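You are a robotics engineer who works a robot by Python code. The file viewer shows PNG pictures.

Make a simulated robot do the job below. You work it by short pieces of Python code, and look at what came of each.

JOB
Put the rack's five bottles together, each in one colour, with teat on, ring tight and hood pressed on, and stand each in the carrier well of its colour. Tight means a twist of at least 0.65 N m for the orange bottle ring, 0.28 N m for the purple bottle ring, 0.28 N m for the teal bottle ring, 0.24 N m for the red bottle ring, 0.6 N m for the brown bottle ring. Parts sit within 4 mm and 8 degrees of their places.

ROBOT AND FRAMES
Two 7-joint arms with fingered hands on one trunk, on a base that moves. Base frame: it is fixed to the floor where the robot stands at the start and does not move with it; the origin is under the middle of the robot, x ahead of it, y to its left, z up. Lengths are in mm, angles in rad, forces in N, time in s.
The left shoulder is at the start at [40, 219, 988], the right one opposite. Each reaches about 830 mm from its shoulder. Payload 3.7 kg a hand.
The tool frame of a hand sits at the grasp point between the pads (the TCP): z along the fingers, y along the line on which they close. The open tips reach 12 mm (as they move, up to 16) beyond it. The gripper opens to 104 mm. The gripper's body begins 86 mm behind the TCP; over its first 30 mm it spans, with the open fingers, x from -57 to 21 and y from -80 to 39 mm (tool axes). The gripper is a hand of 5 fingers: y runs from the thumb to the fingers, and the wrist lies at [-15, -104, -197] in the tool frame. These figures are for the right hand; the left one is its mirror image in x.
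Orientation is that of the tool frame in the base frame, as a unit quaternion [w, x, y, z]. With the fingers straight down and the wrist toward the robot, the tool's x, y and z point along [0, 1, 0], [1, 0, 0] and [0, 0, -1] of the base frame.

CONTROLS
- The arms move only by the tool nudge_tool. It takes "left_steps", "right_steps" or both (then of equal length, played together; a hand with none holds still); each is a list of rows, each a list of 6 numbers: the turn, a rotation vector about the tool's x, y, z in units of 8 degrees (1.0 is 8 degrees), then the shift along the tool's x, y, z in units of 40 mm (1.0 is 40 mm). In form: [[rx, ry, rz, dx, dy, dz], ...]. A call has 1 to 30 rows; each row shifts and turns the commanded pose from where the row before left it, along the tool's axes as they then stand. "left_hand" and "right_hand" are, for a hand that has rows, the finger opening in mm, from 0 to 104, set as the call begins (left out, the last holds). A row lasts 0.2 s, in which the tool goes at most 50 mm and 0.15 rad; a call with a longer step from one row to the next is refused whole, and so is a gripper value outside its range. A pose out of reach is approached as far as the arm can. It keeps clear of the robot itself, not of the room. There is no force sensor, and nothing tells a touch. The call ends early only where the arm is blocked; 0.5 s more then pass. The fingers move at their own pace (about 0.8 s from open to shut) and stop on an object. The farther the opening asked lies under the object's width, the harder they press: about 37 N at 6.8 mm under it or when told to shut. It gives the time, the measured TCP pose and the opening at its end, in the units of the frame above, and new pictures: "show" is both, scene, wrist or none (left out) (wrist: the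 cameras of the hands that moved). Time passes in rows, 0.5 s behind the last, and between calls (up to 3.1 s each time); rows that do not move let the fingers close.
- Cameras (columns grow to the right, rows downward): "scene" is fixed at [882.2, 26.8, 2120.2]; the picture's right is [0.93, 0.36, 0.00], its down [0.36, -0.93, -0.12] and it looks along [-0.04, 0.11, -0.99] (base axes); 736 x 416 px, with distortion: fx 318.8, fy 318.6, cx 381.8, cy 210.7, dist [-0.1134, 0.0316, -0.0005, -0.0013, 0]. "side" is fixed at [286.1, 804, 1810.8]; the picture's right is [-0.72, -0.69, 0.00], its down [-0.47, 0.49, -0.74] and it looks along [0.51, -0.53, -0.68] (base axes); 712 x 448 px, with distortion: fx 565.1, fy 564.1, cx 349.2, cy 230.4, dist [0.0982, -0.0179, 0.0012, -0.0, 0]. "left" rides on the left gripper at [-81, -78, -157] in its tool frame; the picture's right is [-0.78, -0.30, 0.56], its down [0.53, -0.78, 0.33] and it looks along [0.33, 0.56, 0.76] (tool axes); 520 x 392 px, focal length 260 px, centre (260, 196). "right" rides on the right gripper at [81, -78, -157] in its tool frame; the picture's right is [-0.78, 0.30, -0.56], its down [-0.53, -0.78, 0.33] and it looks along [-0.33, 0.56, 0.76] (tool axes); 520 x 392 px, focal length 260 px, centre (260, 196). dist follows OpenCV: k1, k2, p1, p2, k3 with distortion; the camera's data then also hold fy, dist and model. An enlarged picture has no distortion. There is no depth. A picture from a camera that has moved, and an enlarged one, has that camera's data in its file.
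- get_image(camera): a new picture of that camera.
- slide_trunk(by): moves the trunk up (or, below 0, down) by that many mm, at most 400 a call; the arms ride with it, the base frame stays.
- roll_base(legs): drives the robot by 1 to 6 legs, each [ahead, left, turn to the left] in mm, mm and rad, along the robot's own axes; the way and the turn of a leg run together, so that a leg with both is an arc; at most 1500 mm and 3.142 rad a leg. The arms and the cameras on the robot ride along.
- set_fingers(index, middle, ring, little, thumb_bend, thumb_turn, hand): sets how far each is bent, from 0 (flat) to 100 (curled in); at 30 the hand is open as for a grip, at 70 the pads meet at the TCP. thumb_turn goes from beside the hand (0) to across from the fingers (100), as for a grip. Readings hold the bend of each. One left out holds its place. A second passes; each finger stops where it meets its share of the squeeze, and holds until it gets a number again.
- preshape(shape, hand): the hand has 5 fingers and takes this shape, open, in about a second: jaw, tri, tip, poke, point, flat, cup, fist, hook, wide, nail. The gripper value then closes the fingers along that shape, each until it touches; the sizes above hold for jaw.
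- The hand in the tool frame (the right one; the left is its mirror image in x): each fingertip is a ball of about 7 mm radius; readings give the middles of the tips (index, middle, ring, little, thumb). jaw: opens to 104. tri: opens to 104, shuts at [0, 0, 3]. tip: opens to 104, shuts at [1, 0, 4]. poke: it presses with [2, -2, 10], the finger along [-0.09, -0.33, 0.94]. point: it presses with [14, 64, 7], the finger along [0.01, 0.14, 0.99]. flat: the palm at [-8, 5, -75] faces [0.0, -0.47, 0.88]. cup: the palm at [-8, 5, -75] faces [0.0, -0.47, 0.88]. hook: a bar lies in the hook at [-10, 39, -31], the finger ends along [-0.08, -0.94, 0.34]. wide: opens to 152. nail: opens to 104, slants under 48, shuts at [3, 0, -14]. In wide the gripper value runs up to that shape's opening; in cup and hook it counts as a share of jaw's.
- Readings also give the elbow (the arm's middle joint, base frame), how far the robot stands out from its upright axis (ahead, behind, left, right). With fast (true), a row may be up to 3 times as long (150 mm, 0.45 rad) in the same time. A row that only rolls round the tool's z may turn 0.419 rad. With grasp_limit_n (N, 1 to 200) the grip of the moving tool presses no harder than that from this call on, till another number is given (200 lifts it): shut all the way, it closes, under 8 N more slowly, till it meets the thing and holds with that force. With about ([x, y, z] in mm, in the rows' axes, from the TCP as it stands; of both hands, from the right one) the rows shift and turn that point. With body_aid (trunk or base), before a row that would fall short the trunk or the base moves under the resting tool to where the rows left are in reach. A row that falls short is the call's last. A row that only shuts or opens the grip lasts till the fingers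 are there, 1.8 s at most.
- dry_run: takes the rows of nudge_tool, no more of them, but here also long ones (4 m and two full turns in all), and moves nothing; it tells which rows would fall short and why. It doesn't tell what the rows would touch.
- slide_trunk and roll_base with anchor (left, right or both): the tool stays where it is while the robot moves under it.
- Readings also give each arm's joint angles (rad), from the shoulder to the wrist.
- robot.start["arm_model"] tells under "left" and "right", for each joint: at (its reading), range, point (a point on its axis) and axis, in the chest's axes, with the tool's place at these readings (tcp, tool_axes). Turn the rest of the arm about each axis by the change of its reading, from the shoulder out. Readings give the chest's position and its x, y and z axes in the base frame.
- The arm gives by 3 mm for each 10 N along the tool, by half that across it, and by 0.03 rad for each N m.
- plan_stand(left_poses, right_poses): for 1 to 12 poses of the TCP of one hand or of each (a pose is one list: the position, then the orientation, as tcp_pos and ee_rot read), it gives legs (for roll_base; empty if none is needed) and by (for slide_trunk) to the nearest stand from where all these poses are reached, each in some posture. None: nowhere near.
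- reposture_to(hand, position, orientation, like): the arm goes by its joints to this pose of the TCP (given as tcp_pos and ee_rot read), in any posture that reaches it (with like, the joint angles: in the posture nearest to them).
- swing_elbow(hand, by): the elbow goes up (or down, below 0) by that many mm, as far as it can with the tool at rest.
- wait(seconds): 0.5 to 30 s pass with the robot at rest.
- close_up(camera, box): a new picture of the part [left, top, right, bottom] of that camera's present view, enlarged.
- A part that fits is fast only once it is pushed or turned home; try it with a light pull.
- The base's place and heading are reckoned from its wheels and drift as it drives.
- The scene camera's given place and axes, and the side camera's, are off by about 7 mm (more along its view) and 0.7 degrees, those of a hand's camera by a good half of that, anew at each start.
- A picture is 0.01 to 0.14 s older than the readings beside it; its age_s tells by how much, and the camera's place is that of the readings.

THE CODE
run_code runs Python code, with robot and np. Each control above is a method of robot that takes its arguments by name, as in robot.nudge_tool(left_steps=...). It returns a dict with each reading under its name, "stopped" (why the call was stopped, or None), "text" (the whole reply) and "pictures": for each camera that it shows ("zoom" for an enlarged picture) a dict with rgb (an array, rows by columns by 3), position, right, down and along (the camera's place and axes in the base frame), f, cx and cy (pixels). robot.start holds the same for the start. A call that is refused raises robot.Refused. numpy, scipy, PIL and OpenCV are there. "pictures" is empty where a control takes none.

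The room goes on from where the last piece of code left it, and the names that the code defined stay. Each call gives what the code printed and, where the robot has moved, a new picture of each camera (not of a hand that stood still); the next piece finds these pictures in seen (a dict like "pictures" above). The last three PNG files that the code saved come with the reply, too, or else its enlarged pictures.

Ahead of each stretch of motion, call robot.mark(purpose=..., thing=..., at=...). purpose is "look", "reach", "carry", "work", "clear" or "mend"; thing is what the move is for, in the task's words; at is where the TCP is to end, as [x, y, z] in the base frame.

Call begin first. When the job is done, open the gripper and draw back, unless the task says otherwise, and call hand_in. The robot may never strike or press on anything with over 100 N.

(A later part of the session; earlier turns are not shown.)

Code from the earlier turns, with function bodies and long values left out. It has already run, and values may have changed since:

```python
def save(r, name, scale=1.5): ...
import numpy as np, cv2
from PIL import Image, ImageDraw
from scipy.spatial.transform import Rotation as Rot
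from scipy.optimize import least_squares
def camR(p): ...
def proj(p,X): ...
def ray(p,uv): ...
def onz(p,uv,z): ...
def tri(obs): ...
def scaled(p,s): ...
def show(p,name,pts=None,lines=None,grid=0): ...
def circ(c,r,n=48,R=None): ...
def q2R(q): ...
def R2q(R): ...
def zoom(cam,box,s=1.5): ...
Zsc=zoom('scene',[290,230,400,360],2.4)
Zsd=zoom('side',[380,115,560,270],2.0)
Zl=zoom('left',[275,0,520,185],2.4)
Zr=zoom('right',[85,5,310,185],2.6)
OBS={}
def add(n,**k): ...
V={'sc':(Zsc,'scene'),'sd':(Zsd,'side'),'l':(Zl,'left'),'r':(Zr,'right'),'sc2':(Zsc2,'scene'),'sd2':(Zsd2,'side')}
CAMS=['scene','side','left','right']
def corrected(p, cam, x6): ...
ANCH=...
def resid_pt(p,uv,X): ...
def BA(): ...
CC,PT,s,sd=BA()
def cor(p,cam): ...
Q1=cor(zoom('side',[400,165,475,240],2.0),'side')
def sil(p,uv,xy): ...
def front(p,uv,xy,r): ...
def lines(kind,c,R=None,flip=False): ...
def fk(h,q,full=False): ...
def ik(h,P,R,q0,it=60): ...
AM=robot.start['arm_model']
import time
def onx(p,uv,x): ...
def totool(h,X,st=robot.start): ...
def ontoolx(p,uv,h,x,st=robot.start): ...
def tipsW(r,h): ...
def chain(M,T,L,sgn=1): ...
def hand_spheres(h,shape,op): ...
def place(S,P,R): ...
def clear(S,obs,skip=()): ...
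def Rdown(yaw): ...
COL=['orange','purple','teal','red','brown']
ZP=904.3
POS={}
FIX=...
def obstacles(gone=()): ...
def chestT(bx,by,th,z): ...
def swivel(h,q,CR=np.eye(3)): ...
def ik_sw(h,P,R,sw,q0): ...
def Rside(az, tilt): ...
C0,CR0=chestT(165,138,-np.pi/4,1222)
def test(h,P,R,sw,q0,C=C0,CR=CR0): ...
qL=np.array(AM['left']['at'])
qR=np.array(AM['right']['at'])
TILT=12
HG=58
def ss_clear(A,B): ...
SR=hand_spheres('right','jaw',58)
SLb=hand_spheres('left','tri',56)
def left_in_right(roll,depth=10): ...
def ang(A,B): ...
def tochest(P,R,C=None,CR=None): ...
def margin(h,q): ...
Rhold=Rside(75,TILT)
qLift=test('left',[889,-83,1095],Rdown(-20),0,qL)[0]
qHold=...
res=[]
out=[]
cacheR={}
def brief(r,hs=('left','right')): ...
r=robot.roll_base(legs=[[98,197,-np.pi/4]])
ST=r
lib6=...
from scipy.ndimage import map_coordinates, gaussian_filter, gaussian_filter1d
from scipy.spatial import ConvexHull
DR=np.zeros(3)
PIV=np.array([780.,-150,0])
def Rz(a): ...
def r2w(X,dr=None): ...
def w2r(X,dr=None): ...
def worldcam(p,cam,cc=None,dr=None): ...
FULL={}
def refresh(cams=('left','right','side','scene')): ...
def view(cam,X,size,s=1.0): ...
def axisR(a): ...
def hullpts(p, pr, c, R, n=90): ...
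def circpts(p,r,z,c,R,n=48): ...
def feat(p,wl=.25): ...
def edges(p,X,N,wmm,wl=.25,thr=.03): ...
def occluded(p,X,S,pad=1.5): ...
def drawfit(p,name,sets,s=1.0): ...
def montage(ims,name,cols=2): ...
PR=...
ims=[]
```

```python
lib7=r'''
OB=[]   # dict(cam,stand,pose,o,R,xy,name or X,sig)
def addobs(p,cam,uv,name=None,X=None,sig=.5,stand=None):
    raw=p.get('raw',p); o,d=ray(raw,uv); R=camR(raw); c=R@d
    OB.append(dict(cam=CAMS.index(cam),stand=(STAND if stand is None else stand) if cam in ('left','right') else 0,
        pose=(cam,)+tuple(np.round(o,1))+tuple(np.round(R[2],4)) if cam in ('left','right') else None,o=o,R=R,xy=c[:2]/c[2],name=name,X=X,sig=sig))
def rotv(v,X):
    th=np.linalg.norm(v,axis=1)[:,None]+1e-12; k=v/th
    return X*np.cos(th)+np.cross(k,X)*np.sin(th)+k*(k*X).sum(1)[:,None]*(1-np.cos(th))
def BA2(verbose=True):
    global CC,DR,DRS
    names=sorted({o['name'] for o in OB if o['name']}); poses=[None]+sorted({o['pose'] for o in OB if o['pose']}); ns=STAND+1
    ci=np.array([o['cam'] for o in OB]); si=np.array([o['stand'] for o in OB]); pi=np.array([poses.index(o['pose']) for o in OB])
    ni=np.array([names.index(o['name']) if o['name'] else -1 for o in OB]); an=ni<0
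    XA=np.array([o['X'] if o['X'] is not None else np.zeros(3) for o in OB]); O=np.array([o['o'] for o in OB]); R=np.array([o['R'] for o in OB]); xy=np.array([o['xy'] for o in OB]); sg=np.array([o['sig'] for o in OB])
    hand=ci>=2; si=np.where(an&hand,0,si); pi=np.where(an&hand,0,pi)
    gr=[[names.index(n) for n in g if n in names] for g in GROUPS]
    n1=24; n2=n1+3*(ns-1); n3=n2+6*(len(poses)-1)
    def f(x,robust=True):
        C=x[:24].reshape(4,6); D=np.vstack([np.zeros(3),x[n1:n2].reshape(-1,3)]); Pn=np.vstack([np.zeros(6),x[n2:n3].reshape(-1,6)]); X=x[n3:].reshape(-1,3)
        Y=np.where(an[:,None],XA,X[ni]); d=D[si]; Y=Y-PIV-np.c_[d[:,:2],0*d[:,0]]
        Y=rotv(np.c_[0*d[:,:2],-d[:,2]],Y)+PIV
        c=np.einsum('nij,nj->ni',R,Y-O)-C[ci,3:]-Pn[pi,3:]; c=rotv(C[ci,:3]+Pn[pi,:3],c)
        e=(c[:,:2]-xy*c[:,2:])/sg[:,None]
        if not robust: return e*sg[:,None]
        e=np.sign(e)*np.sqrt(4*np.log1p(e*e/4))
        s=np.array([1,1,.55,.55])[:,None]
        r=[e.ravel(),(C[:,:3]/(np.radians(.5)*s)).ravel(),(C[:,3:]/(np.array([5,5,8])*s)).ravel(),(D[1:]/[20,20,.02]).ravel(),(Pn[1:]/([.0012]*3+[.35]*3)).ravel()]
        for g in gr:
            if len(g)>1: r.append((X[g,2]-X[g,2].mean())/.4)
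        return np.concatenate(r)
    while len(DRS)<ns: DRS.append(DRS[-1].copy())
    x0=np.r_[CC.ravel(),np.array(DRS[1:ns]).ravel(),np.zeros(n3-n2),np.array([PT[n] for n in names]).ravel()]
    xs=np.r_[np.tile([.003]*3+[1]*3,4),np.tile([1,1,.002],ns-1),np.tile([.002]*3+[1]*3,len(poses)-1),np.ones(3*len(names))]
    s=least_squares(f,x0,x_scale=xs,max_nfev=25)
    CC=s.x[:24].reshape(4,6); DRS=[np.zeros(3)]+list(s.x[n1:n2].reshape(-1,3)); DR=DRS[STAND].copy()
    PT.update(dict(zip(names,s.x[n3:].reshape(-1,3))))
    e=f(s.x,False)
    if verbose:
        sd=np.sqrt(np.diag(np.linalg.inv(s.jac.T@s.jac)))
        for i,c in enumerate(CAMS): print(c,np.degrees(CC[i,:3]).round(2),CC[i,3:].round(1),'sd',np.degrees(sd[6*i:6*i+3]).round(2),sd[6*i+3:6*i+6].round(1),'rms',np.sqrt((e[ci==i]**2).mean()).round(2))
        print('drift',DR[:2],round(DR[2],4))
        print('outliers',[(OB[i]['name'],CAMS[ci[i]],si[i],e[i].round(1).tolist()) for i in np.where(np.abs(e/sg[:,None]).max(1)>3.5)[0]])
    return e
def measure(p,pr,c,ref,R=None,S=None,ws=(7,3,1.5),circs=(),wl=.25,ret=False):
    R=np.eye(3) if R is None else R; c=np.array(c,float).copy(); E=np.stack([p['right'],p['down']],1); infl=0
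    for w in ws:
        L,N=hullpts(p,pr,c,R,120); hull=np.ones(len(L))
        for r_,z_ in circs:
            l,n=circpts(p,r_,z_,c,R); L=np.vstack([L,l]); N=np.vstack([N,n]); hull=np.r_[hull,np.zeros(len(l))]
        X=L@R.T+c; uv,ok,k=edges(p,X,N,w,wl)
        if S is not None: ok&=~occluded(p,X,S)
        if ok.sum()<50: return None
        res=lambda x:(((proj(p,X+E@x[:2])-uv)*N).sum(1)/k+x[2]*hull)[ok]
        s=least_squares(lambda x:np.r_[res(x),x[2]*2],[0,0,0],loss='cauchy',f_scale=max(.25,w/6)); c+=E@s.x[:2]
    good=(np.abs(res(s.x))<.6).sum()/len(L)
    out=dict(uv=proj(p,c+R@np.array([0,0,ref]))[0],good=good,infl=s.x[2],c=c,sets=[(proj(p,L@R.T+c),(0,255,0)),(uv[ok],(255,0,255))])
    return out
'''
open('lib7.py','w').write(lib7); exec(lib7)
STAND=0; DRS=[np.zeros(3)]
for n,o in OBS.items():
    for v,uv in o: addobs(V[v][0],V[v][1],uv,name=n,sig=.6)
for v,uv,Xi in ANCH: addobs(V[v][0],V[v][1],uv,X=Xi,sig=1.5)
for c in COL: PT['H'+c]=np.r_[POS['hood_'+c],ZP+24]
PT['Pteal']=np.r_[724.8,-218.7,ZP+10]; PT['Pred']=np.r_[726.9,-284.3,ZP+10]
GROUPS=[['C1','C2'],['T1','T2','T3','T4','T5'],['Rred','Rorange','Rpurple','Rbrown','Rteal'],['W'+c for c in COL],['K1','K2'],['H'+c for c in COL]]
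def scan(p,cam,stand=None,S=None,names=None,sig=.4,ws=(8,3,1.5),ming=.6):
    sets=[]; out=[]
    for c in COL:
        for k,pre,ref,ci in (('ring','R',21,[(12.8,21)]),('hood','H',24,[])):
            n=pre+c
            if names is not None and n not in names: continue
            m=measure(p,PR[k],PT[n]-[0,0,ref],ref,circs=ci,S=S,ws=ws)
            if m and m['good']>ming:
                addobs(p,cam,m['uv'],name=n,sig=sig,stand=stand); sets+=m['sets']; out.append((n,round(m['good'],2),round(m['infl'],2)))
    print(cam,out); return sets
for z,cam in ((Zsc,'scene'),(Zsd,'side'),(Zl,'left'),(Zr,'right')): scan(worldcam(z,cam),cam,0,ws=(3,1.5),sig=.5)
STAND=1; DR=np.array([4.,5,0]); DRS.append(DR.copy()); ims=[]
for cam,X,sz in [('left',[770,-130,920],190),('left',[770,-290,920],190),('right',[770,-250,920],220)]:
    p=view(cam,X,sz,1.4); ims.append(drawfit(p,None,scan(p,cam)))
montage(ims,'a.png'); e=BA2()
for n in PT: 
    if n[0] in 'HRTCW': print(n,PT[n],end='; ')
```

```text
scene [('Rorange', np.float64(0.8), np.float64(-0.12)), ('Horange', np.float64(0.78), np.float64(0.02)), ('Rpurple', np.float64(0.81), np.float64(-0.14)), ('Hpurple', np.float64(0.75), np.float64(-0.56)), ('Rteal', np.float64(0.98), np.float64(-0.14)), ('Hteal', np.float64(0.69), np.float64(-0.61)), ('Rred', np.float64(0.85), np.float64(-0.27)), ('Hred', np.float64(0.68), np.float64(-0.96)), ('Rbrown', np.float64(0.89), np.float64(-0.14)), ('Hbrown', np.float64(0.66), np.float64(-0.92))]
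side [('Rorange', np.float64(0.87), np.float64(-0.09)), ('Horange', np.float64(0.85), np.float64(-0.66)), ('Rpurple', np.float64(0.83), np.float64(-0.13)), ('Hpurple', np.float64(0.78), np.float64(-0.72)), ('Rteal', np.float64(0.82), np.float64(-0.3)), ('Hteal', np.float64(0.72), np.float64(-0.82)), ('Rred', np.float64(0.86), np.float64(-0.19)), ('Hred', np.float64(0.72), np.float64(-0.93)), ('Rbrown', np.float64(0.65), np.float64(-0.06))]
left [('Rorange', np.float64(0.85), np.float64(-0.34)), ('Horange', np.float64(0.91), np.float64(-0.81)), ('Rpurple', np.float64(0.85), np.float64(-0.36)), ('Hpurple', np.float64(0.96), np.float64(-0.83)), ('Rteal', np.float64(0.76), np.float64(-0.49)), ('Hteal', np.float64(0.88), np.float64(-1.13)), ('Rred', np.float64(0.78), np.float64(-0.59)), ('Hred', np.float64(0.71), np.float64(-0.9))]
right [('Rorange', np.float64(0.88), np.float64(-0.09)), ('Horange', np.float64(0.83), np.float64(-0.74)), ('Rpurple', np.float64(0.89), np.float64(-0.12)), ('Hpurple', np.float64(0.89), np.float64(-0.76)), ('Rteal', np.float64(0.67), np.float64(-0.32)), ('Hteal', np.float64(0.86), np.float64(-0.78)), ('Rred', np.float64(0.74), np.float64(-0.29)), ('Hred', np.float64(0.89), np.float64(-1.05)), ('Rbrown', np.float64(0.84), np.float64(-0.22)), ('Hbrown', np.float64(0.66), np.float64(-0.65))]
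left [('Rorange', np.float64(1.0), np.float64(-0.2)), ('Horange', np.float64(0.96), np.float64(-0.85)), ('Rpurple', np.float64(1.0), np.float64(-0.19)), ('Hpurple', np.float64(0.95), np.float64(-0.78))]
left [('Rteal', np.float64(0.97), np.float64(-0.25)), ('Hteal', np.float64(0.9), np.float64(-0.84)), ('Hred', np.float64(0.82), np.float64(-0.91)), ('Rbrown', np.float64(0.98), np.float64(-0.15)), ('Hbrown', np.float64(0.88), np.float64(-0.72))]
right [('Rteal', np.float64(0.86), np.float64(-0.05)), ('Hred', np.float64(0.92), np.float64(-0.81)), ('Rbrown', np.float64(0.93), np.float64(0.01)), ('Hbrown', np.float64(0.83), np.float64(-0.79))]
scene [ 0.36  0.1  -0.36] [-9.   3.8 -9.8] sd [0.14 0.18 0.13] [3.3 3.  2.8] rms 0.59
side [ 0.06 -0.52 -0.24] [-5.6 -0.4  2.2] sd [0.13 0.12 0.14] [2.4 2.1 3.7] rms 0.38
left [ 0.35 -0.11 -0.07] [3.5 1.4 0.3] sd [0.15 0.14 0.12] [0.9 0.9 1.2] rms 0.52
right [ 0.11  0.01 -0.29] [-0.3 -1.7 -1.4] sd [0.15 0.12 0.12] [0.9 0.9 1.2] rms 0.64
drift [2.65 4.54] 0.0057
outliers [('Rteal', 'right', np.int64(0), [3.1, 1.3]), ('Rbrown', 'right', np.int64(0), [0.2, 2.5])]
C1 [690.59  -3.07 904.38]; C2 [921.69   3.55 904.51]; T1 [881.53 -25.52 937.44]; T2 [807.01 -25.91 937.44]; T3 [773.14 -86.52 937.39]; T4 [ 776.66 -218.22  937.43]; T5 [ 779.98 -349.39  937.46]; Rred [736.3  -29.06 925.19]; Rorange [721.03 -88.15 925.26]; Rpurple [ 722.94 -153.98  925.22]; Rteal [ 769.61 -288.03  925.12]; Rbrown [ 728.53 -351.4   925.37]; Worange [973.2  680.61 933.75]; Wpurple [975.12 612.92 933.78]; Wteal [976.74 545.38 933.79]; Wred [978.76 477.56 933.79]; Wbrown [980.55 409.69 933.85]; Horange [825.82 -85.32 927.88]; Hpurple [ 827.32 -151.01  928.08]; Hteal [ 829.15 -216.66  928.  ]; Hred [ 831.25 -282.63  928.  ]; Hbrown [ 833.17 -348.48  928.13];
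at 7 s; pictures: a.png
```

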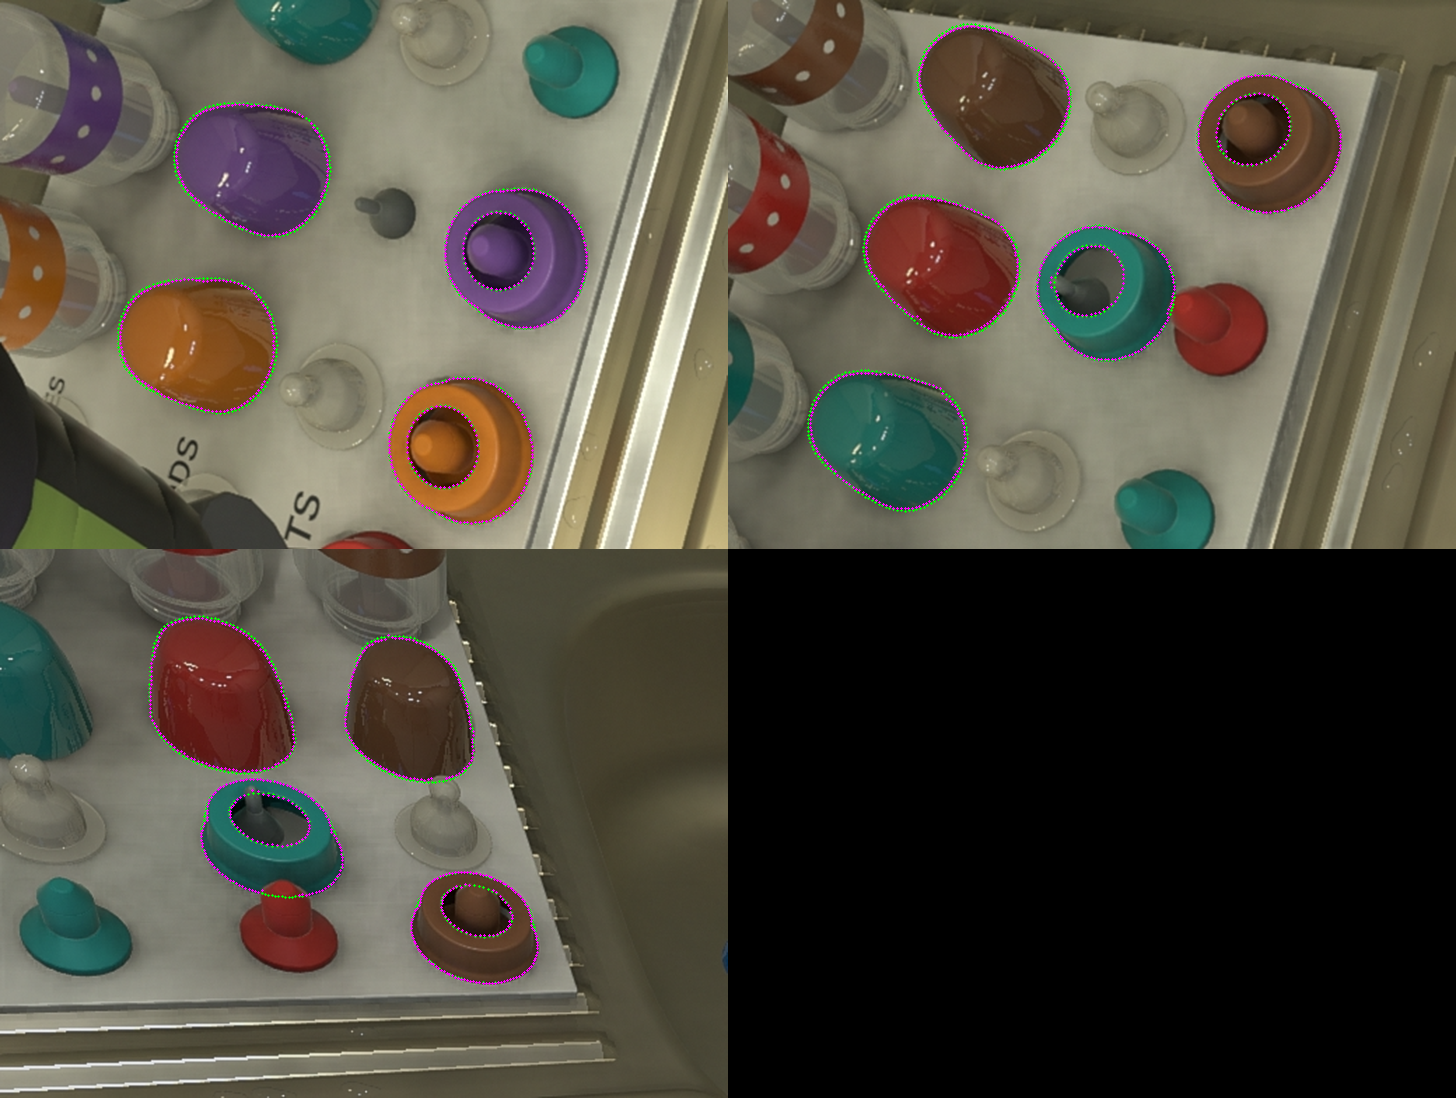

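```python
PR['hood']=[(r-.8,z-(.8 if z>44 else 0)) for r,z in PR['hood']]; PR['ring']=[(r-.15,z) for r,z in PR['ring']]
for c in COL:
    POS['hood_'+c]=PT['H'+c][:2].copy(); POS['ring_'+c]=PT['R'+c][:2].copy()
    for k in ('bottle','bpeg','hpeg','rpeg','tpeg'): POS[k+'_'+c]=POS[k+'_'+c]+[-.4,-.6]
for i in range(1,6): POS['teat_%d'%i]=PT['T%d'%i][:2].copy()
lib8=r'''
from scipy.spatial.transform import Slerp
U=np.radians(8); CMD={}; GONE=[]; LOG=[]
def meas(h,st=None):
    st=ST if st is None else st
    return np.array(st[h+'_tcp_pos'],float),q2R(st[h+'_ee_rot'])
def measW(h,st=None):
    P,R=meas(h,st); return r2w(P),Rz(DR[2])@R
def cmdW(h): return r2w(CMD[h][0]),Rz(DR[2])@CMD[h][1]
def sync(hs=('left','right')):
    for h in hs: CMD[h]=meas(h)
def chest(st=None):
    st=ST if st is None else st
    return np.array(st['chest position'],float),np.array(st['chest axes'],float).T
def path(h,way,v=44.,w=.14,blend=.9,n=None,start=None,ease=1.2):
    """way: list of (P,R[,v]) in the world frame; gives poses, one a row"""
    W=[cmdW(h) if start is None else start]+list(way); P=np.array([x[0] for x in W],float); Rs=[x[1] for x in W]
    dt=[max(np.linalg.norm(P[i+1]-P[i])/(W[i+1][2] if len(W[i+1])>2 else v),np.radians(ang(Rs[i],Rs[i+1]))/w,1e-3) for i in range(len(W)-1)]
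    T=np.r_[0,np.cumsum(dt)]; hs=.02; b=max(blend,ease); k=int(b/hs)
    t=np.arange(-k,int(T[-1]/hs)+k+2)*hs; tc=t.clip(0,T[-1])
    p=np.stack([np.interp(tc,T,P[:,i]) for i in range(3)],1); q=Slerp(T,Rot.from_matrix(np.array(Rs)))(tc).as_quat()
    for i in range(1,len(q)):
        if q[i]@q[i-1]<0: q[i]*=-1
    from scipy.ndimage import uniform_filter1d as uf
    p=uf(p,k,axis=0,mode='nearest'); q=uf(q,k,axis=0,mode='nearest')
    t0,t1=-b/2-hs,T[-1]+b/2+hs; m=max(int(np.ceil(t1-t0-.05)),n or 0); ts=np.linspace(t0,t1,m+1)[1:]
    out=[(np.array([np.interp(x,t,p[:,i]) for i in range(3)]),Rot.from_quat([np.interp(x,t,q[:,i]) for i in range(4)]).as_matrix()) for x in ts]
    out[-1]=(P[-1],Rs[-1]); return out
def torows(h,poses):
    P,R=cmdW(h); rows=[]
    for p,r in poses:
        rv=Rot.from_matrix(R.T@r).as_rotvec(); d=R.T@(p-P)
        rows.append([round(float(x),5) for x in np.r_[rv/U,d/40]]); P,R=p,r
    return rows
def padto(poses,n,front=False,h=None):
    k=n-len(poses); return ([cmdW(h)]*k+poses) if front else poses+[poses[-1]]*k
def args(L,Rr):
    n=max(len(L or []),len(Rr or [])); a={}
    if L: a['left_steps']=torows('left',padto(L,n))
    if Rr: a['right_steps']=torows('right',padto(Rr,n))
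    return a
def dry(L=None,Rr=None):
    t=robot.dry_run(**args(L,Rr))['text']; t=' | '.join(x for x in t.split('\n') if 'fingertips' not in x); print('dry:',t); return 'short' not in t
def sim(h,poses,q=None):
    q=np.array(ST[h+'_joint angles'] if q is None else q); C,CR=chest(); out=[]
    for p,r in poses:
        q,e=ik(h,CR.T@(w2r(p)-C),CR.T@Rz(-DR[2])@r,q); pts=fk(h,q,True)[2]
        out.append((q,e,r2w(pts@CR.T+C)))
    return out
def arm_spheres(pts):
    S,E,W=pts[1],pts[3],pts[5]
    return np.array([[*(S+(E-S)*t),58] for t in np.linspace(0,1,6)]+[[*E,72]]+[[*(E+(W-E)*t),52] for t in np.linspace(0,1,8)])
def check(h,poses,shape,op,skip=()):
    S=hand_spheres(h,shape,op); o=obstacles(list(GONE)+list(skip)); best=(1e9,None,None); low=1e9
    for i,(p,r) in enumerate(poses):
        X=place(S,p,r); c=clear(X,o)
        if c[0]<best[0]: best=(*c,i)
        m=X[:,0]+X[:,3]>462
        if m.any(): low=min(low,(X[m,2]-X[m,3]).min()-905)
    s=sim(h,poses); ac=min(clear(arm_spheres(x[2]),FIX)[0] for x in s)
    print(h,len(poses),'rows; clear',best,'over top %.0f'%low,'arm',ac,'ik err %.3f'%max(x[1] for x in s),'margin %.2f'%min(margin(h,x[0]) for x in s),'q',s[-1][0].round(2),'elbow',s[-1][2][3].round())
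def both_clear(L,Rr,opL=60,opR=58):
    n=max(len(L or [1]),len(Rr or [1])); L=padto(L or [cmdW('left')],n); Rr=padto(Rr or [cmdW('right')],n)
    A=hand_spheres('left','tri',opL); B=hand_spheres('right','jaw',opR)
    d=[round(ss_clear(place(A,*l),place(B,*r))) for l,r in zip(L,Rr)]; print('between hands min',min(d),'at',int(np.argmin(d)))
def report(hs):
    print('t',ST['t'],'stopped',ST['stopped'],'chest z',ST['chest position'][2])
    for h in hs:
        P,R=measW(h); p,r=cmdW(h)
        print(' ',h,P.round(1),'err',(P-p).round(1),'rot err mrad',(1000*Rot.from_matrix(R@r.T).as_rotvec()).round(0),'grip',ST[h+'_grip_width'],'q',np.round(ST[h+'_joint angles'],2),'elbow',np.round(ST[h+'_elbow']))
def go(L=None,Rr=None,lh=None,rh=None,quiet=False,**kw):
    global ST
    a=args(L,Rr); n=len(next(iter(a.values()))); assert n<=30,n
    if lh is not None: a['left_hand']=float(lh)
    if rh is not None: a['right_hand']=float(rh)
    ST=robot.nudge_tool(**a,**kw); LOG.append(ST)
    for h,x in (('left',L),('right',Rr)):
        if x: CMD[h]=(w2r(x[-1][0]),Rz(-DR[2])@x[-1][1])
    if ST['stopped'] or 'short' in ST['text']: print('!!',[l for l in ST['text'].split('\n') if 'short' in l or 'stop' in l or 'block' in l])
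    if not quiet: report([h for h,x in (('left',L),('right',Rr)) if x])
    return ST
def mark(purpose,thing,at): robot.mark(purpose=purpose,thing=thing,at=[round(float(x),1) for x in at])
def tips(h): return np.array(ST[h+'_fingertips'])
def handS(h,shape=None):
    return place(hand_spheres(h,shape or ST[h+'_shape'],ST[h+'_grip_width']),*measW(h))
def Raz(az,deg): return Rot.from_rotvec(np.radians(deg)*np.array([np.cos(np.radians(az)),np.sin(np.radians(az)),0])).as_matrix()
'''
open('lib8.py','w').write(lib8); exec(lib8); sync()
# how a row with both turn and shift is taken
t=robot.dry_run(left_steps=[[0,0,5,2,0,0]])['left fingertips at the last pose, as now bent (base frame)']
P,R=CMD['left']; R2=R@Rz(5*U); print(t[0],P+R@[80,0,0]+R2@tips('left')[0],P+R2@[80,0,0]+R2@tips('left')[0])
Rhold=Rside(75,TILT); Rinv=Raz(47,180)@Rhold
HL=np.array([625,-70,1118.]); HR=HL-[0,0,HG-10]
C0,CR0=chest()
for sw in (-60,-40,-20): print(test('right',HR,Rinv,sw,[.7,.2,-1.1,1.4,-1.3,.5,.3],C0,CR0),test('right',HR-70*Rinv[:,2],Rinv,sw,[.7,.2,-1.1,1.4,-1.3,.5,.3],C0,CR0))
for y in (-40,-20,0,20): print(y,round(ss_clear(place(SLb,HL,Rdown(y)),place(SR,HR,Rinv))),test('left',HL,Rdown(y),0,qL,C0,CR0))
```

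```text
[590.0, -174.0, 1420.0] [ 588.85 -177.07 1418.55] [ 611.46 -226.9  1418.45]
(array([ 0.73,  0.03, -0.74,  1.29, -1.02,  1.04,  0.07]), 0.0, array([ 187., -202.,  988.]), -60) (array([ 0.58,  0.18, -0.66,  1.51, -1.04,  1.09,  0.12]), 0.0, array([ 127., -209.,  961.]), -60)
(array([ 0.89,  0.16, -1.04,  1.29, -0.64,  0.88, -0.11]), 0.0, array([ 181., -247., 1023.]), -40) (array([ 0.76,  0.34, -0.97,  1.51, -0.68,  0.9 , -0.07]), 0.0, array([ 117., -263., 1000.]), -40)
(array([ 1.08,  0.23, -1.37,  1.29, -0.19,  0.79, -0.38]), 0.0, array([ 185., -281., 1070.]), -20) (array([ 0.98,  0.43, -1.32,  1.51, -0.24,  0.79, -0.37]), 0.0, array([ 121., -303., 1054.]), -20)
-40 -4 (array([ 1.84,  0.9 , -1.54,  2.07,  1.22, -1.51,  1.27]), 0.0, array([ 654.,  281., 1271.]), 0)
-20 0 (array([ 1.81,  0.78, -1.5 ,  2.04,  1.18, -1.77,  1.61]), 0.0, array([ 654.,  243., 1271.]), 0)
0 11 (array([ 1.78,  0.66, -1.48,  1.94,  1.2 , -1.99,  1.93]), 0.0, array([ 650.,  205., 1270.]), 0)
20 23 (array([ 1.94,  0.56, -1.7 ,  1.81,  1.41, -2.01,  2.27]), 0.05, array([ 633.,  180., 1312.]), 11)
at 7 s; pictures: scene, side
```

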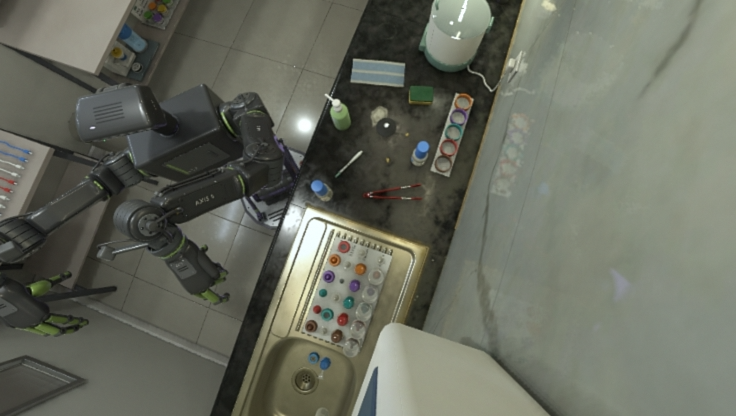

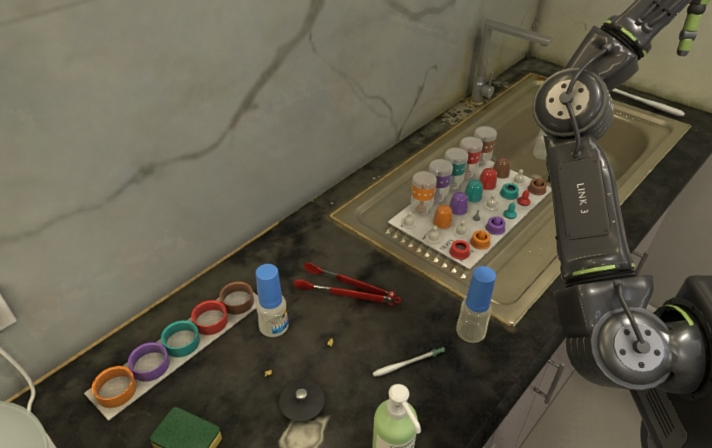

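```python
def cmdpose(h):
    out=[]; T=tips(h); sh=np.array([[0,0,0],[600,0,0],[0,600,0],[0,0,600.]])
    for s in sh:
        t=np.array(robot.dry_run(**{h+'_steps':[[0,0,0,*(s/40)]]})[h+' fingertips at the last pose, as now bent (base frame)']); out.append(t)
    A=np.vstack([T+s for s in sh]); B=np.vstack(out); a,b=A.mean(0),B.mean(0)
    R=Rot.align_vectors(B-b,A-a)[0].as_matrix(); P=b-R@a
    return P,R,np.abs(A@R.T+P-B).max()
t0=time.time()
for h in ('left','right'):
    P,R,e=cmdpose(h); p,r=meas(h); print(h,P,p,1000*Rot.from_matrix(R@r.T).as_rotvec(),e); CMD[h]=(P,R)
print(time.time()-t0)
HL=np.array([625,-70,1118.]); HR=HL-[0,0,HG-10]; YH=-122
print(round(ss_clear(place(SLb,HL,Rdown(YH)),place(SR,HR,Rinv))),test('left',HL,Rdown(YH),0,qL,C0,CR0))
b=POS['bottle_orange']
L=path('left',[(np.r_[b+[-25,5],1130],Rdown(-28)),(np.r_[b,1045],Rdown(-28),30)])
check('left',L,'tri',76)
Rpre=HR-75*Rinv[:,2]
Rr=path('right',[(Rpre,Rinv)]); check('right',Rr,'jaw',90); both_clear(L,Rr)
for x in sim('right',Rr)[::3]: print(x[0])
dry(L,Rr)
```

```text
left [ 537.22 -171.99 1423.23] [ 536.7 -174.4 1421.6] [-1.91  0.92 -0.12] 1.4278198304425302
right [ 255.25 -348.83 1443.91] [ 253.7 -350.4 1442.1] [-0.79  1.08 -0.84] 0.7670988066490736
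3.920649528503418
25 (array([ 1.86,  0.95, -1.64,  1.65,  2.14, -1.2 , -0.67]), 0.0, array([ 653.,  298., 1269.]), 0)
left 15 rows; clear (31.1, 'bottle_orange', 14) over top 128 arm 67.5 ik err 0.001 margin 0.00 q [ 1.42  0.73 -1.17  1.09  0.95 -1.25  0.64] elbow [ 657.  226. 1185.]
right 22 rows; clear (148.9, 'blueB', 21) over top 6 arm 358.2 ik err 0.696 margin 0.00 q [ 1.69  0.4  -1.93  1.55 -2.86 -0.7  -3.  ] elbow [ 164. -332. 1243.]
between hands min 132 at 0
[ 2.38  0.76 -1.26  1.38 -1.54  1.97 -2.53]
[ 2.24  0.93 -1.18  1.9  -1.62  1.63 -2.47]
[ 2.05  1.06 -1.19  2.29 -1.9   1.25 -2.44]
[ 1.77  1.1  -1.28  2.51 -2.48  0.9  -2.4 ]
[ 0.91  0.9  -0.83  2.48 -2.84  0.59 -2.93]
[ 1.24  0.92 -1.31  2.22 -2.86  0.04 -3.  ]
[ 1.58  0.69 -1.73  1.89 -2.86 -0.38 -3.  ]
[ 1.69  0.4  -1.93  1.55 -2.86 -0.7  -3.  ]
dry: right hand would fall short: row 11, 12, 16, 17, 18, 19, 20, 21, 22 (row 11: joint 4 at its end (1 is at the shoulder); short by 24.0 mm and 0.122 rad; another posture of the arm reaches the last pose; with body_aid the robot looks for a place from which the rows are in reach)
at 7 s; pictures: scene, side
```

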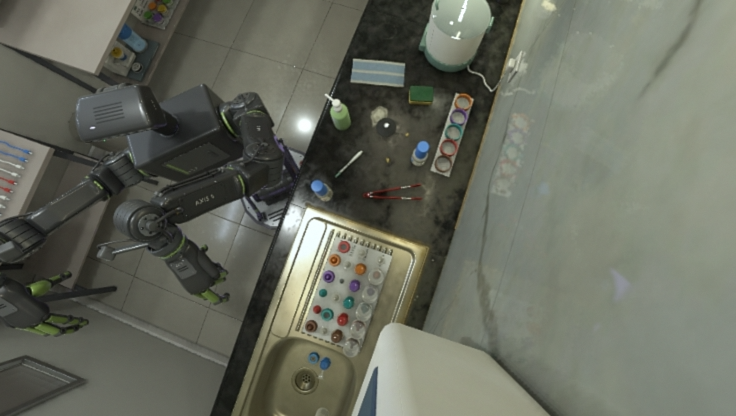

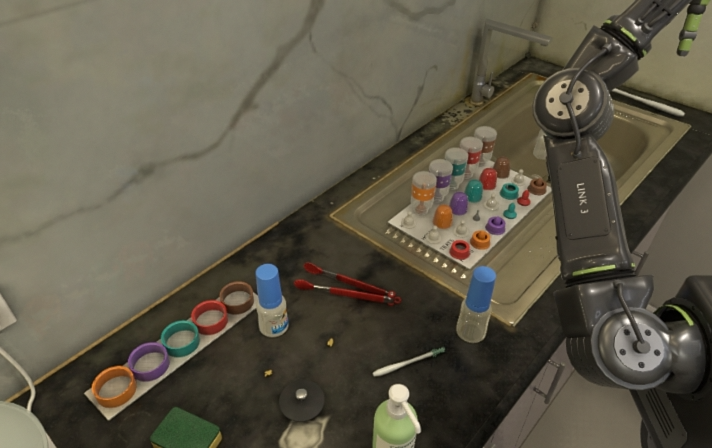

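```python
HL=np.array([625,-70,1125.]); HR=HL-[0,0,HG-10]
def flat(v): v=np.array([v[0],v[1],0.]); return v/np.linalg.norm(v)
Rpre=HR-80*flat(Rinv[:,2])
def jway(h,q1,Pend,Rend,k=6):
    q0=np.array(ST[h+'_joint angles']); C,CR=chest(); W=[]
    for t in np.linspace(0,1,k+1)[1:-1]:
        p,r=fk(h,q0+(q1-q0)*t); W.append((r2w(CR@p+C),Rz(DR[2])@CR@r))
    return W+[(Pend,Rend)]
q1=test('right',Rpre,Rinv,-40,[.7,.2,-1.1,1.4,-1.3,.5,.3],C0,CR0)[0]
Rr=path('right',jway('right',q1,Rpre,Rinv),w=.145); check('right',Rr,'jaw',90)
L=path('left',[(np.r_[b+[-25,5],1130],Rdown(-28)),(np.r_[b,1045],Rdown(-28),30)],n=len(Rr)-4); both_clear(L,Rr)
for x,p in list(zip(sim('right',Rr),Rr))[::3]: print(x[0],p[0])
dry(L,Rr)
```

```text
right 27 rows; clear (152.7, 'blueB', 26) over top 32 arm 358.6 ik err 0.000 margin 0.01 q [ 1.    0.49 -1.3   1.59 -0.25  0.76 -0.31] elbow [ 110. -312. 1062.]
between hands min 110 at 1
[ 2.37  0.72 -1.27  1.31 -1.52  2.   -2.48] [ 272.23 -343.49 1433.68]
[ 2.13  0.68 -1.25  1.36 -1.37  1.8  -2.09] [ 369.07 -312.86 1357.17]
[ 1.93  0.64 -1.24  1.39 -1.22  1.62 -1.74] [ 435.61 -268.55 1292.45]
[ 1.76  0.6  -1.25  1.42 -1.08  1.47 -1.44] [ 476.58 -226.24 1245.17]
[ 1.6   0.57 -1.26  1.45 -0.95  1.31 -1.18] [ 505.68 -189.6  1206.79]
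[ 1.45  0.55 -1.27  1.49 -0.81  1.16 -0.94] [ 526.56 -158.15 1174.55]
[ 1.32  0.53 -1.29  1.51 -0.65  1.04 -0.74] [ 538.29 -135.88 1146.36]
[ 1.19  0.51 -1.3   1.54 -0.5   0.92 -0.55] [ 546.53 -116.59 1118.31]
[ 1.06  0.5  -1.3   1.57 -0.33  0.82 -0.39] [ 548.47 -102.54 1090.06]
dry: every row is in reach
at 7 s; pictures: scene, side
```

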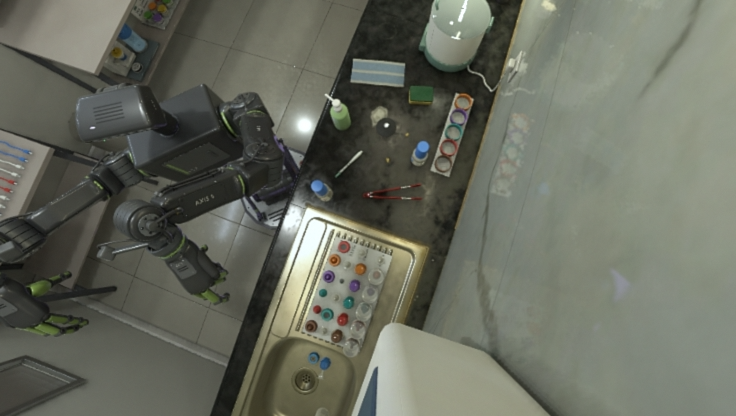

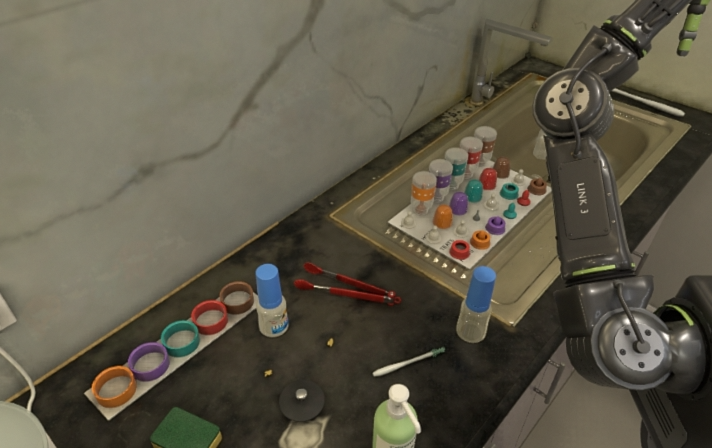

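```python
mark('reach','orange bottle',np.r_[b,998])
go(L[:14],Rr[:14],lh=76,rh=90)
print(swivel('left',ST['left_joint angles']),swivel('right',ST['right_joint angles']))
```

```text
t 10.9 stopped None chest z 1214.4
  left [ 800.3  -98.8 1189. ] err [ 1.6 -1.8 -0.1] rot err mrad [ 6. -3. -3.] grip 77.5 q [ 1.83  0.74 -1.41  1.34  1.2  -1.5   0.79] elbow [ 653.  232. 1283.]
  right [ 513.2 -178.8 1196.5] err [0.4 0.2 0.5] rot err mrad [2. 3. 6.] grip 90.4 q [ 1.69  0.6  -1.48  1.48 -0.73  1.18 -1.19] elbow [ 106. -350. 1250.]
-9.381912273847261 -3.2982639803263845
at 11 s; pictures: scene, right, left, side
```

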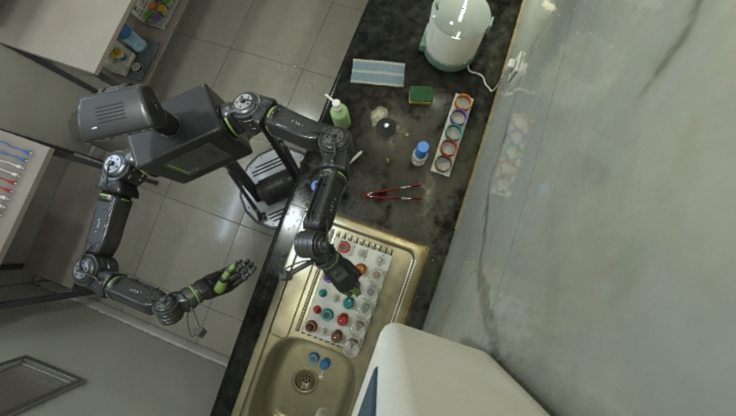

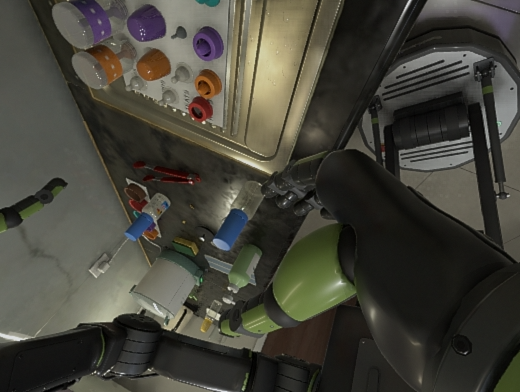

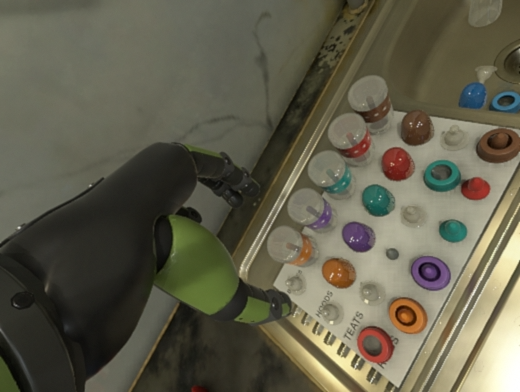

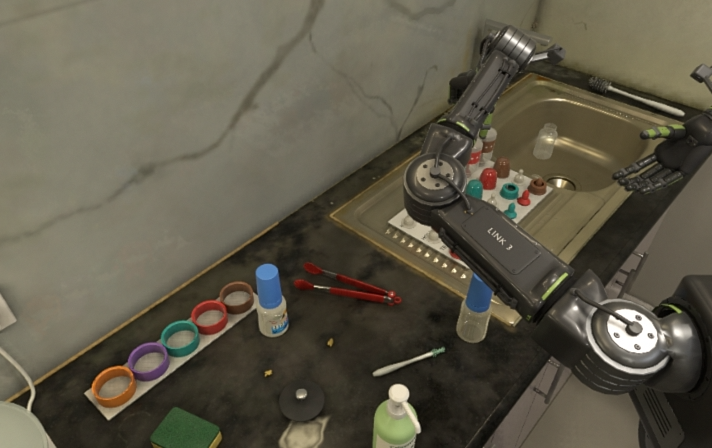

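```python
def survey(cam,names=None,ws=(4,2,1.2),ming=.7,draw=False):
    refresh([cam]); P=worldcam(FULL[cam],cam); S=np.vstack([handS('left'),handS('right')]); out=[]; ims=[]
    for c in COL:
        for k,pre,ref,ci in (('ring','R',21,[(12.8,21)]),('hood','H',24,[])):
            n=pre+c
            if k+'_'+c in GONE or (names and n not in names): continue
            X=PT[n]; uv=proj(P,X)[0]; H,W=P['rgb'].shape[:2]
            if (X-P['position'])@P['along']<50 or not(12<uv[0]<W-12 and 12<uv[1]<H-12) or occluded(P,X[None],S)[0]: continue
            p=view(cam,X,95); m=measure(p,PR[k],X-[0,0,ref],ref,circs=ci,S=S,ws=ws)
            if m and m['good']>ming:
                addobs(p,cam,m['uv'],name=n,sig=.35); out.append((n,*(onz(p,m['uv'],X[2])-X)[:2].round(1).tolist())); ims.append(drawfit(p,None,m['sets']))
    print(cam,out)
    if draw and ims: montage(ims,'a.png',4)
survey('left'); survey('right'); e=BA2()
go(L[14:],Rr[14:])
print(swivel('left',ST['left_joint angles']),swivel('right',ST['right_joint angles']))
survey('left'); survey('right'); e=BA2()
PR['bottle']=[(24,0),(26.7,1),(27.7,4),(27.7,76),(18,88),(17.5,103)]
def blines(c,u):
    R=axisR(u); return [circ(np.array(c)+R[:,2]*z,r,R=R) for r,z in [(27.7,4),(27.7,14),(27.7,48.5),(27.7,76),(17.5,103)]]
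p=view('left',np.r_[b,985],130,2); show(p,'a.png',lines=blines(np.r_[b,ZP+103],[0,0,-1]),pts=r2w(tipsW(ST,'left')),grid=100)
```

```text
left [('Rorange', 1.2, 3.5), ('Horange', 0.8, 3.6), ('Rpurple', 1.1, 3.8), ('Hpurple', 1.0, 3.6), ('Rteal', 0.9, 3.9), ('Hteal', 1.0, 3.5), ('Rred', 1.2, 3.3), ('Hred', 0.8, 3.9), ('Rbrown', 0.9, 4.2), ('Hbrown', 0.7, 4.1)]
right [('Rorange', 1.0, 0.4), ('Horange', 1.2, 1.0), ('Rpurple', 1.2, 0.4), ('Hpurple', 1.5, 0.8), ('Rred', 0.8, 0.5)]
scene [ 0.39 -0.01 -0.3 ] [ -9.6   2.8 -12.4] sd [0.14 0.17 0.11] [3.2 2.9 2.3] rms 0.66
side [ 0.08 -0.44 -0.22] [-5.9 -0.4 -1.1] sd [0.1  0.11 0.12] [2.2 2.  3.1] rms 0.34
left [ 0.47 -0.02  0.  ] [ 4.   0.2 -0.4] sd [0.1  0.11 0.1 ] [0.8 0.8 0.9] rms 0.46
right [ 0.05  0.1  -0.28] [ 0.5 -1.2 -0.6] sd [0.12 0.1  0.09] [0.8 0.9 1. ] rms 0.6
drift [2.8  2.72] 0.0048
outliers [('Rteal', 'right', np.int64(0), [3.2, 1.3]), ('Rbrown', 'right', np.int64(0), [0.3, 2.5])]
t 14.0 stopped None chest z 1219.7
  left [ 890.   -82.7 1044.9] err [ 1.1  1.1 -0.1] rot err mrad [ 0.  7. -2.] grip 77.5 q [ 1.54  0.77 -1.43  1.12  1.1  -1.16  0.71] elbow [ 658.  233. 1216.]
  right [ 549.2  -95.9 1077.2] err [-0.1  0.1  0.2] rot err mrad [0. 4. 6.] grip 90.4 q [ 1.1   0.52 -1.46  1.6  -0.03  0.75 -0.48] elbow [ 109. -323. 1093.]
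-6.775727115246115 -10.952766087676874
left [('Horange', -0.5, -0.5), ('Hpurple', -0.3, -0.2), ('Hteal', -0.2, 0.1), ('Hred', -0.2, 0.4)]
right []
scene [ 0.4  -0.01 -0.3 ] [ -9.5   2.6 -12.7] sd [0.14 0.16 0.11] [3.2 2.9 2. ] rms 0.65
side [ 0.09 -0.45 -0.22] [-6.2 -0.4 -1.4] sd [0.1  0.11 0.11] [2.1 2.  2.8] rms 0.33
left [ 0.48 -0.06 -0.01] [ 3.6  0.1 -0.5] sd [0.08 0.09 0.1 ] [0.7 0.7 0.9] rms 0.45
right [ 0.06  0.09 -0.29] [ 0.5 -1.2 -0.8] sd [0.12 0.1  0.08] [0.8 0.9 1. ] rms 0.61
drift [2.95 2.66] 0.0047
outliers [('Rteal', 'right', np.int64(0), [3.2, 1.3]), ('Rbrown', 'right', np.int64(0), [0.3, 2.5])]
at 14 s; pictures: scene, right, left, side, a.png
```

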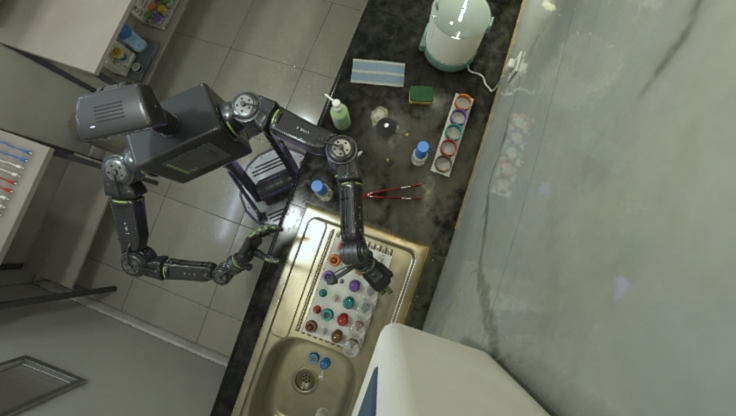

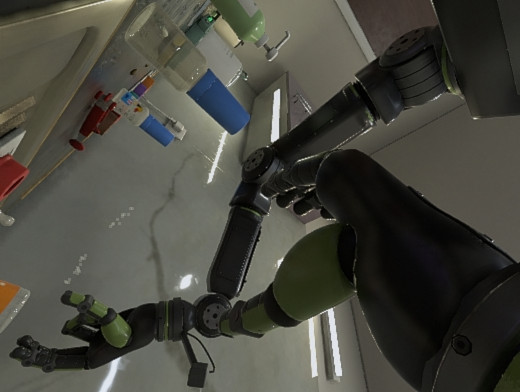

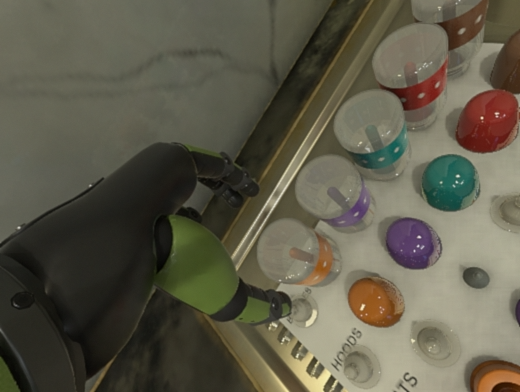

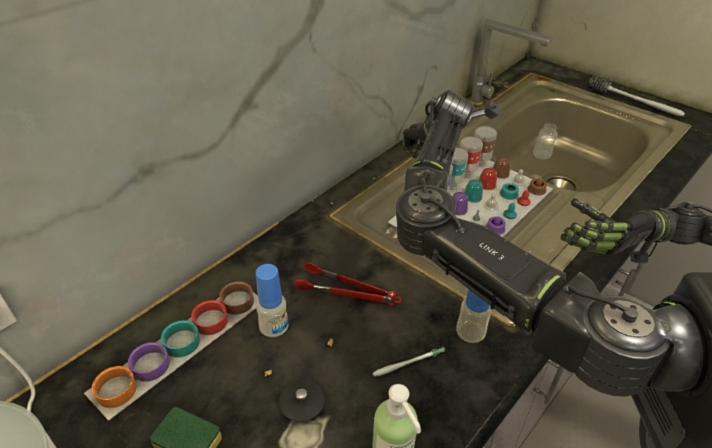

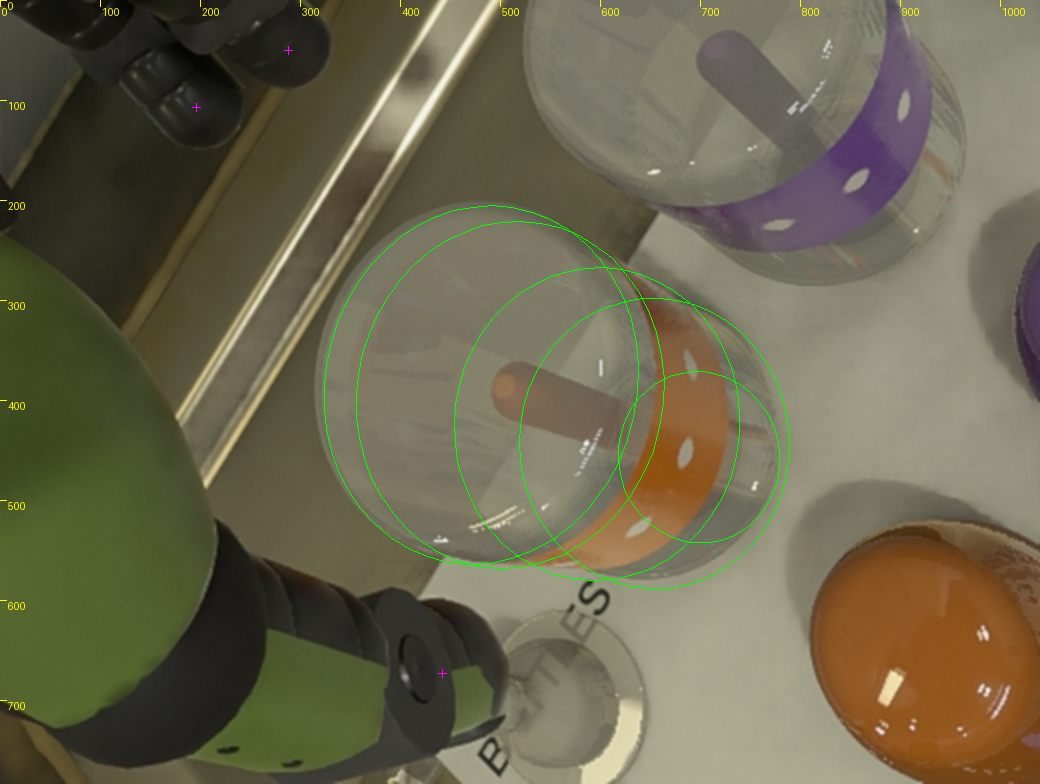

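```python
lib9=r'''
def featpts(p,ft,c,R):
    if ft[0]=='hull':
        L,N=hullpts(p,ft[1],c,R,120)
        if len(ft)>2: m=(L[:,2]>=ft[2][0])&(L[:,2]<=ft[2][1]); L,N=L[m],N[m]
        return L,N
    L,N=circpts(p,ft[1],ft[2],c,R,72 if ft[0]=='arc' else 48)
    if ft[0] in ('arc','back'):
        X=L@R.T+c; n=(L*[1,1,0])@R.T/ft[1]; d=p['position']-X; d/=np.linalg.norm(d,axis=1)[:,None]
        m=(n*d).sum(1)>.12 if ft[0]=='arc' else (n*d).sum(1)<-.12
        L,N=L[m],N[m]
    return L,N
def fitbody(pics,feats,c0,u0,sig=(20,20,20,.15),ws=(5,2.5,1.2),S=None,wl=.25,draw=None,extra=None,thr=.03,verbose=True,slack=.25):
    """pics: list of pictures or (picture, feats); c0 origin, u0 axis"""
    c0=np.array(c0,float); R0=axisR(u0); x=np.zeros(5); pics=[p if isinstance(p,tuple) else (p,feats) for p in pics]
    def pose(x): return c0+x[:3],R0@Rot.from_rotvec([x[3],x[4],0]).as_matrix()
    sg=np.array([*sig[:3],sig[3],sig[3]]); y=np.zeros((len(pics),2))
    for w in ws:
        c,R=pose(x); D=[]
        for i,(p,fs) in enumerate(pics):
            for j,ft in enumerate(fs):
                L,N=featpts(p,ft,c,R)
                if len(L)<3: continue
                X=L@R.T+c; uv,ok,k=edges(p,X+y[i,0]*p['right']+y[i,1]*p['down'],N,w,wl,thr)
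                if S is not None: ok&=~occluded(p,X,S)
                if ok.sum()>2: D.append((i,j,p,L[ok],N[ok],uv[ok],k))
        def res(z,parts=False):
            c,R=pose(z[:5]); y=z[5:].reshape(-1,2)
            r=[((proj(p,L@R.T+c+y[i,0]*p['right']+y[i,1]*p['down'])-uv)*N).sum(1)/k for i,j,p,L,N,uv,k in D]
            return r if parts else np.concatenate(r)
        fs_=max(.25,w/5)
        def f(z):
            r=res(z)/fs_; r=np.sign(r)*np.sqrt(np.log1p(r*r))*.5
            return np.r_[r,z[:5]/sg,z[5:]/slack,[] if extra is None else extra(*pose(z[:5]))]
        s=least_squares(f,np.r_[x,y.ravel()],x_scale=np.r_[1,1,1,.02,.02,np.ones(y.size)]); x=s.x[:5]; y=s.x[5:].reshape(-1,2)
    c,R=pose(x); parts=res(s.x,True); sd=np.sqrt(np.diag(np.linalg.inv(s.jac.T@s.jac)))
    if verbose: print('fit',c.round(1),'axis',R[:,2].round(3).tolist(),'sd',sd[:3].round(1),np.degrees(sd[3:5]).round(1),'feat(pic,j,n,good,bias)',[(d[0],d[1],len(r),int((np.abs(r)<.5).sum()),round(float(-np.median(r)),2)) for d,r in zip(D,parts)])
    if draw:
        ims=[]
        for i,(p,fs) in enumerate(pics):
            sets=[(proj(p,featpts(p,ft,c,R)[0]@R.T+c),(0,255,0)) for ft in fs]+[(d[5],(255,0,255)) for d in D if d[0]==i]
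            ims.append(drawfit(p,None,sets,min(1,760/p['rgb'].shape[1])))
        montage(ims,draw,min(2,len(ims)))
    return c,R[:,2]
'''
open('lib9.py','w').write(lib9); exec(lib9)
np.set_printoptions(precision=3)
def recam(p,cam,stand=0): return worldcam(p.get('raw',p),cam,dr=DRS[stand])
Q1r=robot.start and worldcam(dict(Q1),'side',cc=np.zeros((4,6)))   # Q1 already carries the first correction
pl=view('left',np.r_[b,975],125,1.4)
pics=[pl,recam(Zr,'right'),recam(Zl,'left'),recam(Zsd,'side')]
def BF(r=27.8,a=13.5,e=48.5,H=103): return [('arc',r,a),('arc',r,e),('hull',[(r-3,0),(r-.8,1),(r,3),(r,76)],(-1,70))]
c,u=fitbody(pics,BF(),np.r_[b,ZP+103],[0,0,-1],sig=(5,5,3,.003),S=None,draw='a.png')
```

```text
fit [ 891.6  -83.4 1005.8] axis [0.007, -0.001, -1.0] sd [0.2 0.1 0.2] [0.1 0.1] feat(pic,j,n,good,bias) [(0, 0, 24, 24, 0.17), (0, 1, 24, 10, -0.51), (0, 2, 75, 63, -0.06), (1, 0, 31, 16, 0.48), (1, 1, 31, 27, -0.11), (1, 2, 83, 56, -0.09), (2, 0, 31, 24, 0.37), (2, 1, 31, 23, -0.23), (2, 2, 81, 57, -0.02), (3, 0, 32, 30, 0.1), (3, 1, 32, 24, -0.29), (3, 2, 79, 53, -0.05)]
at 14 s; pictures: a.png
```

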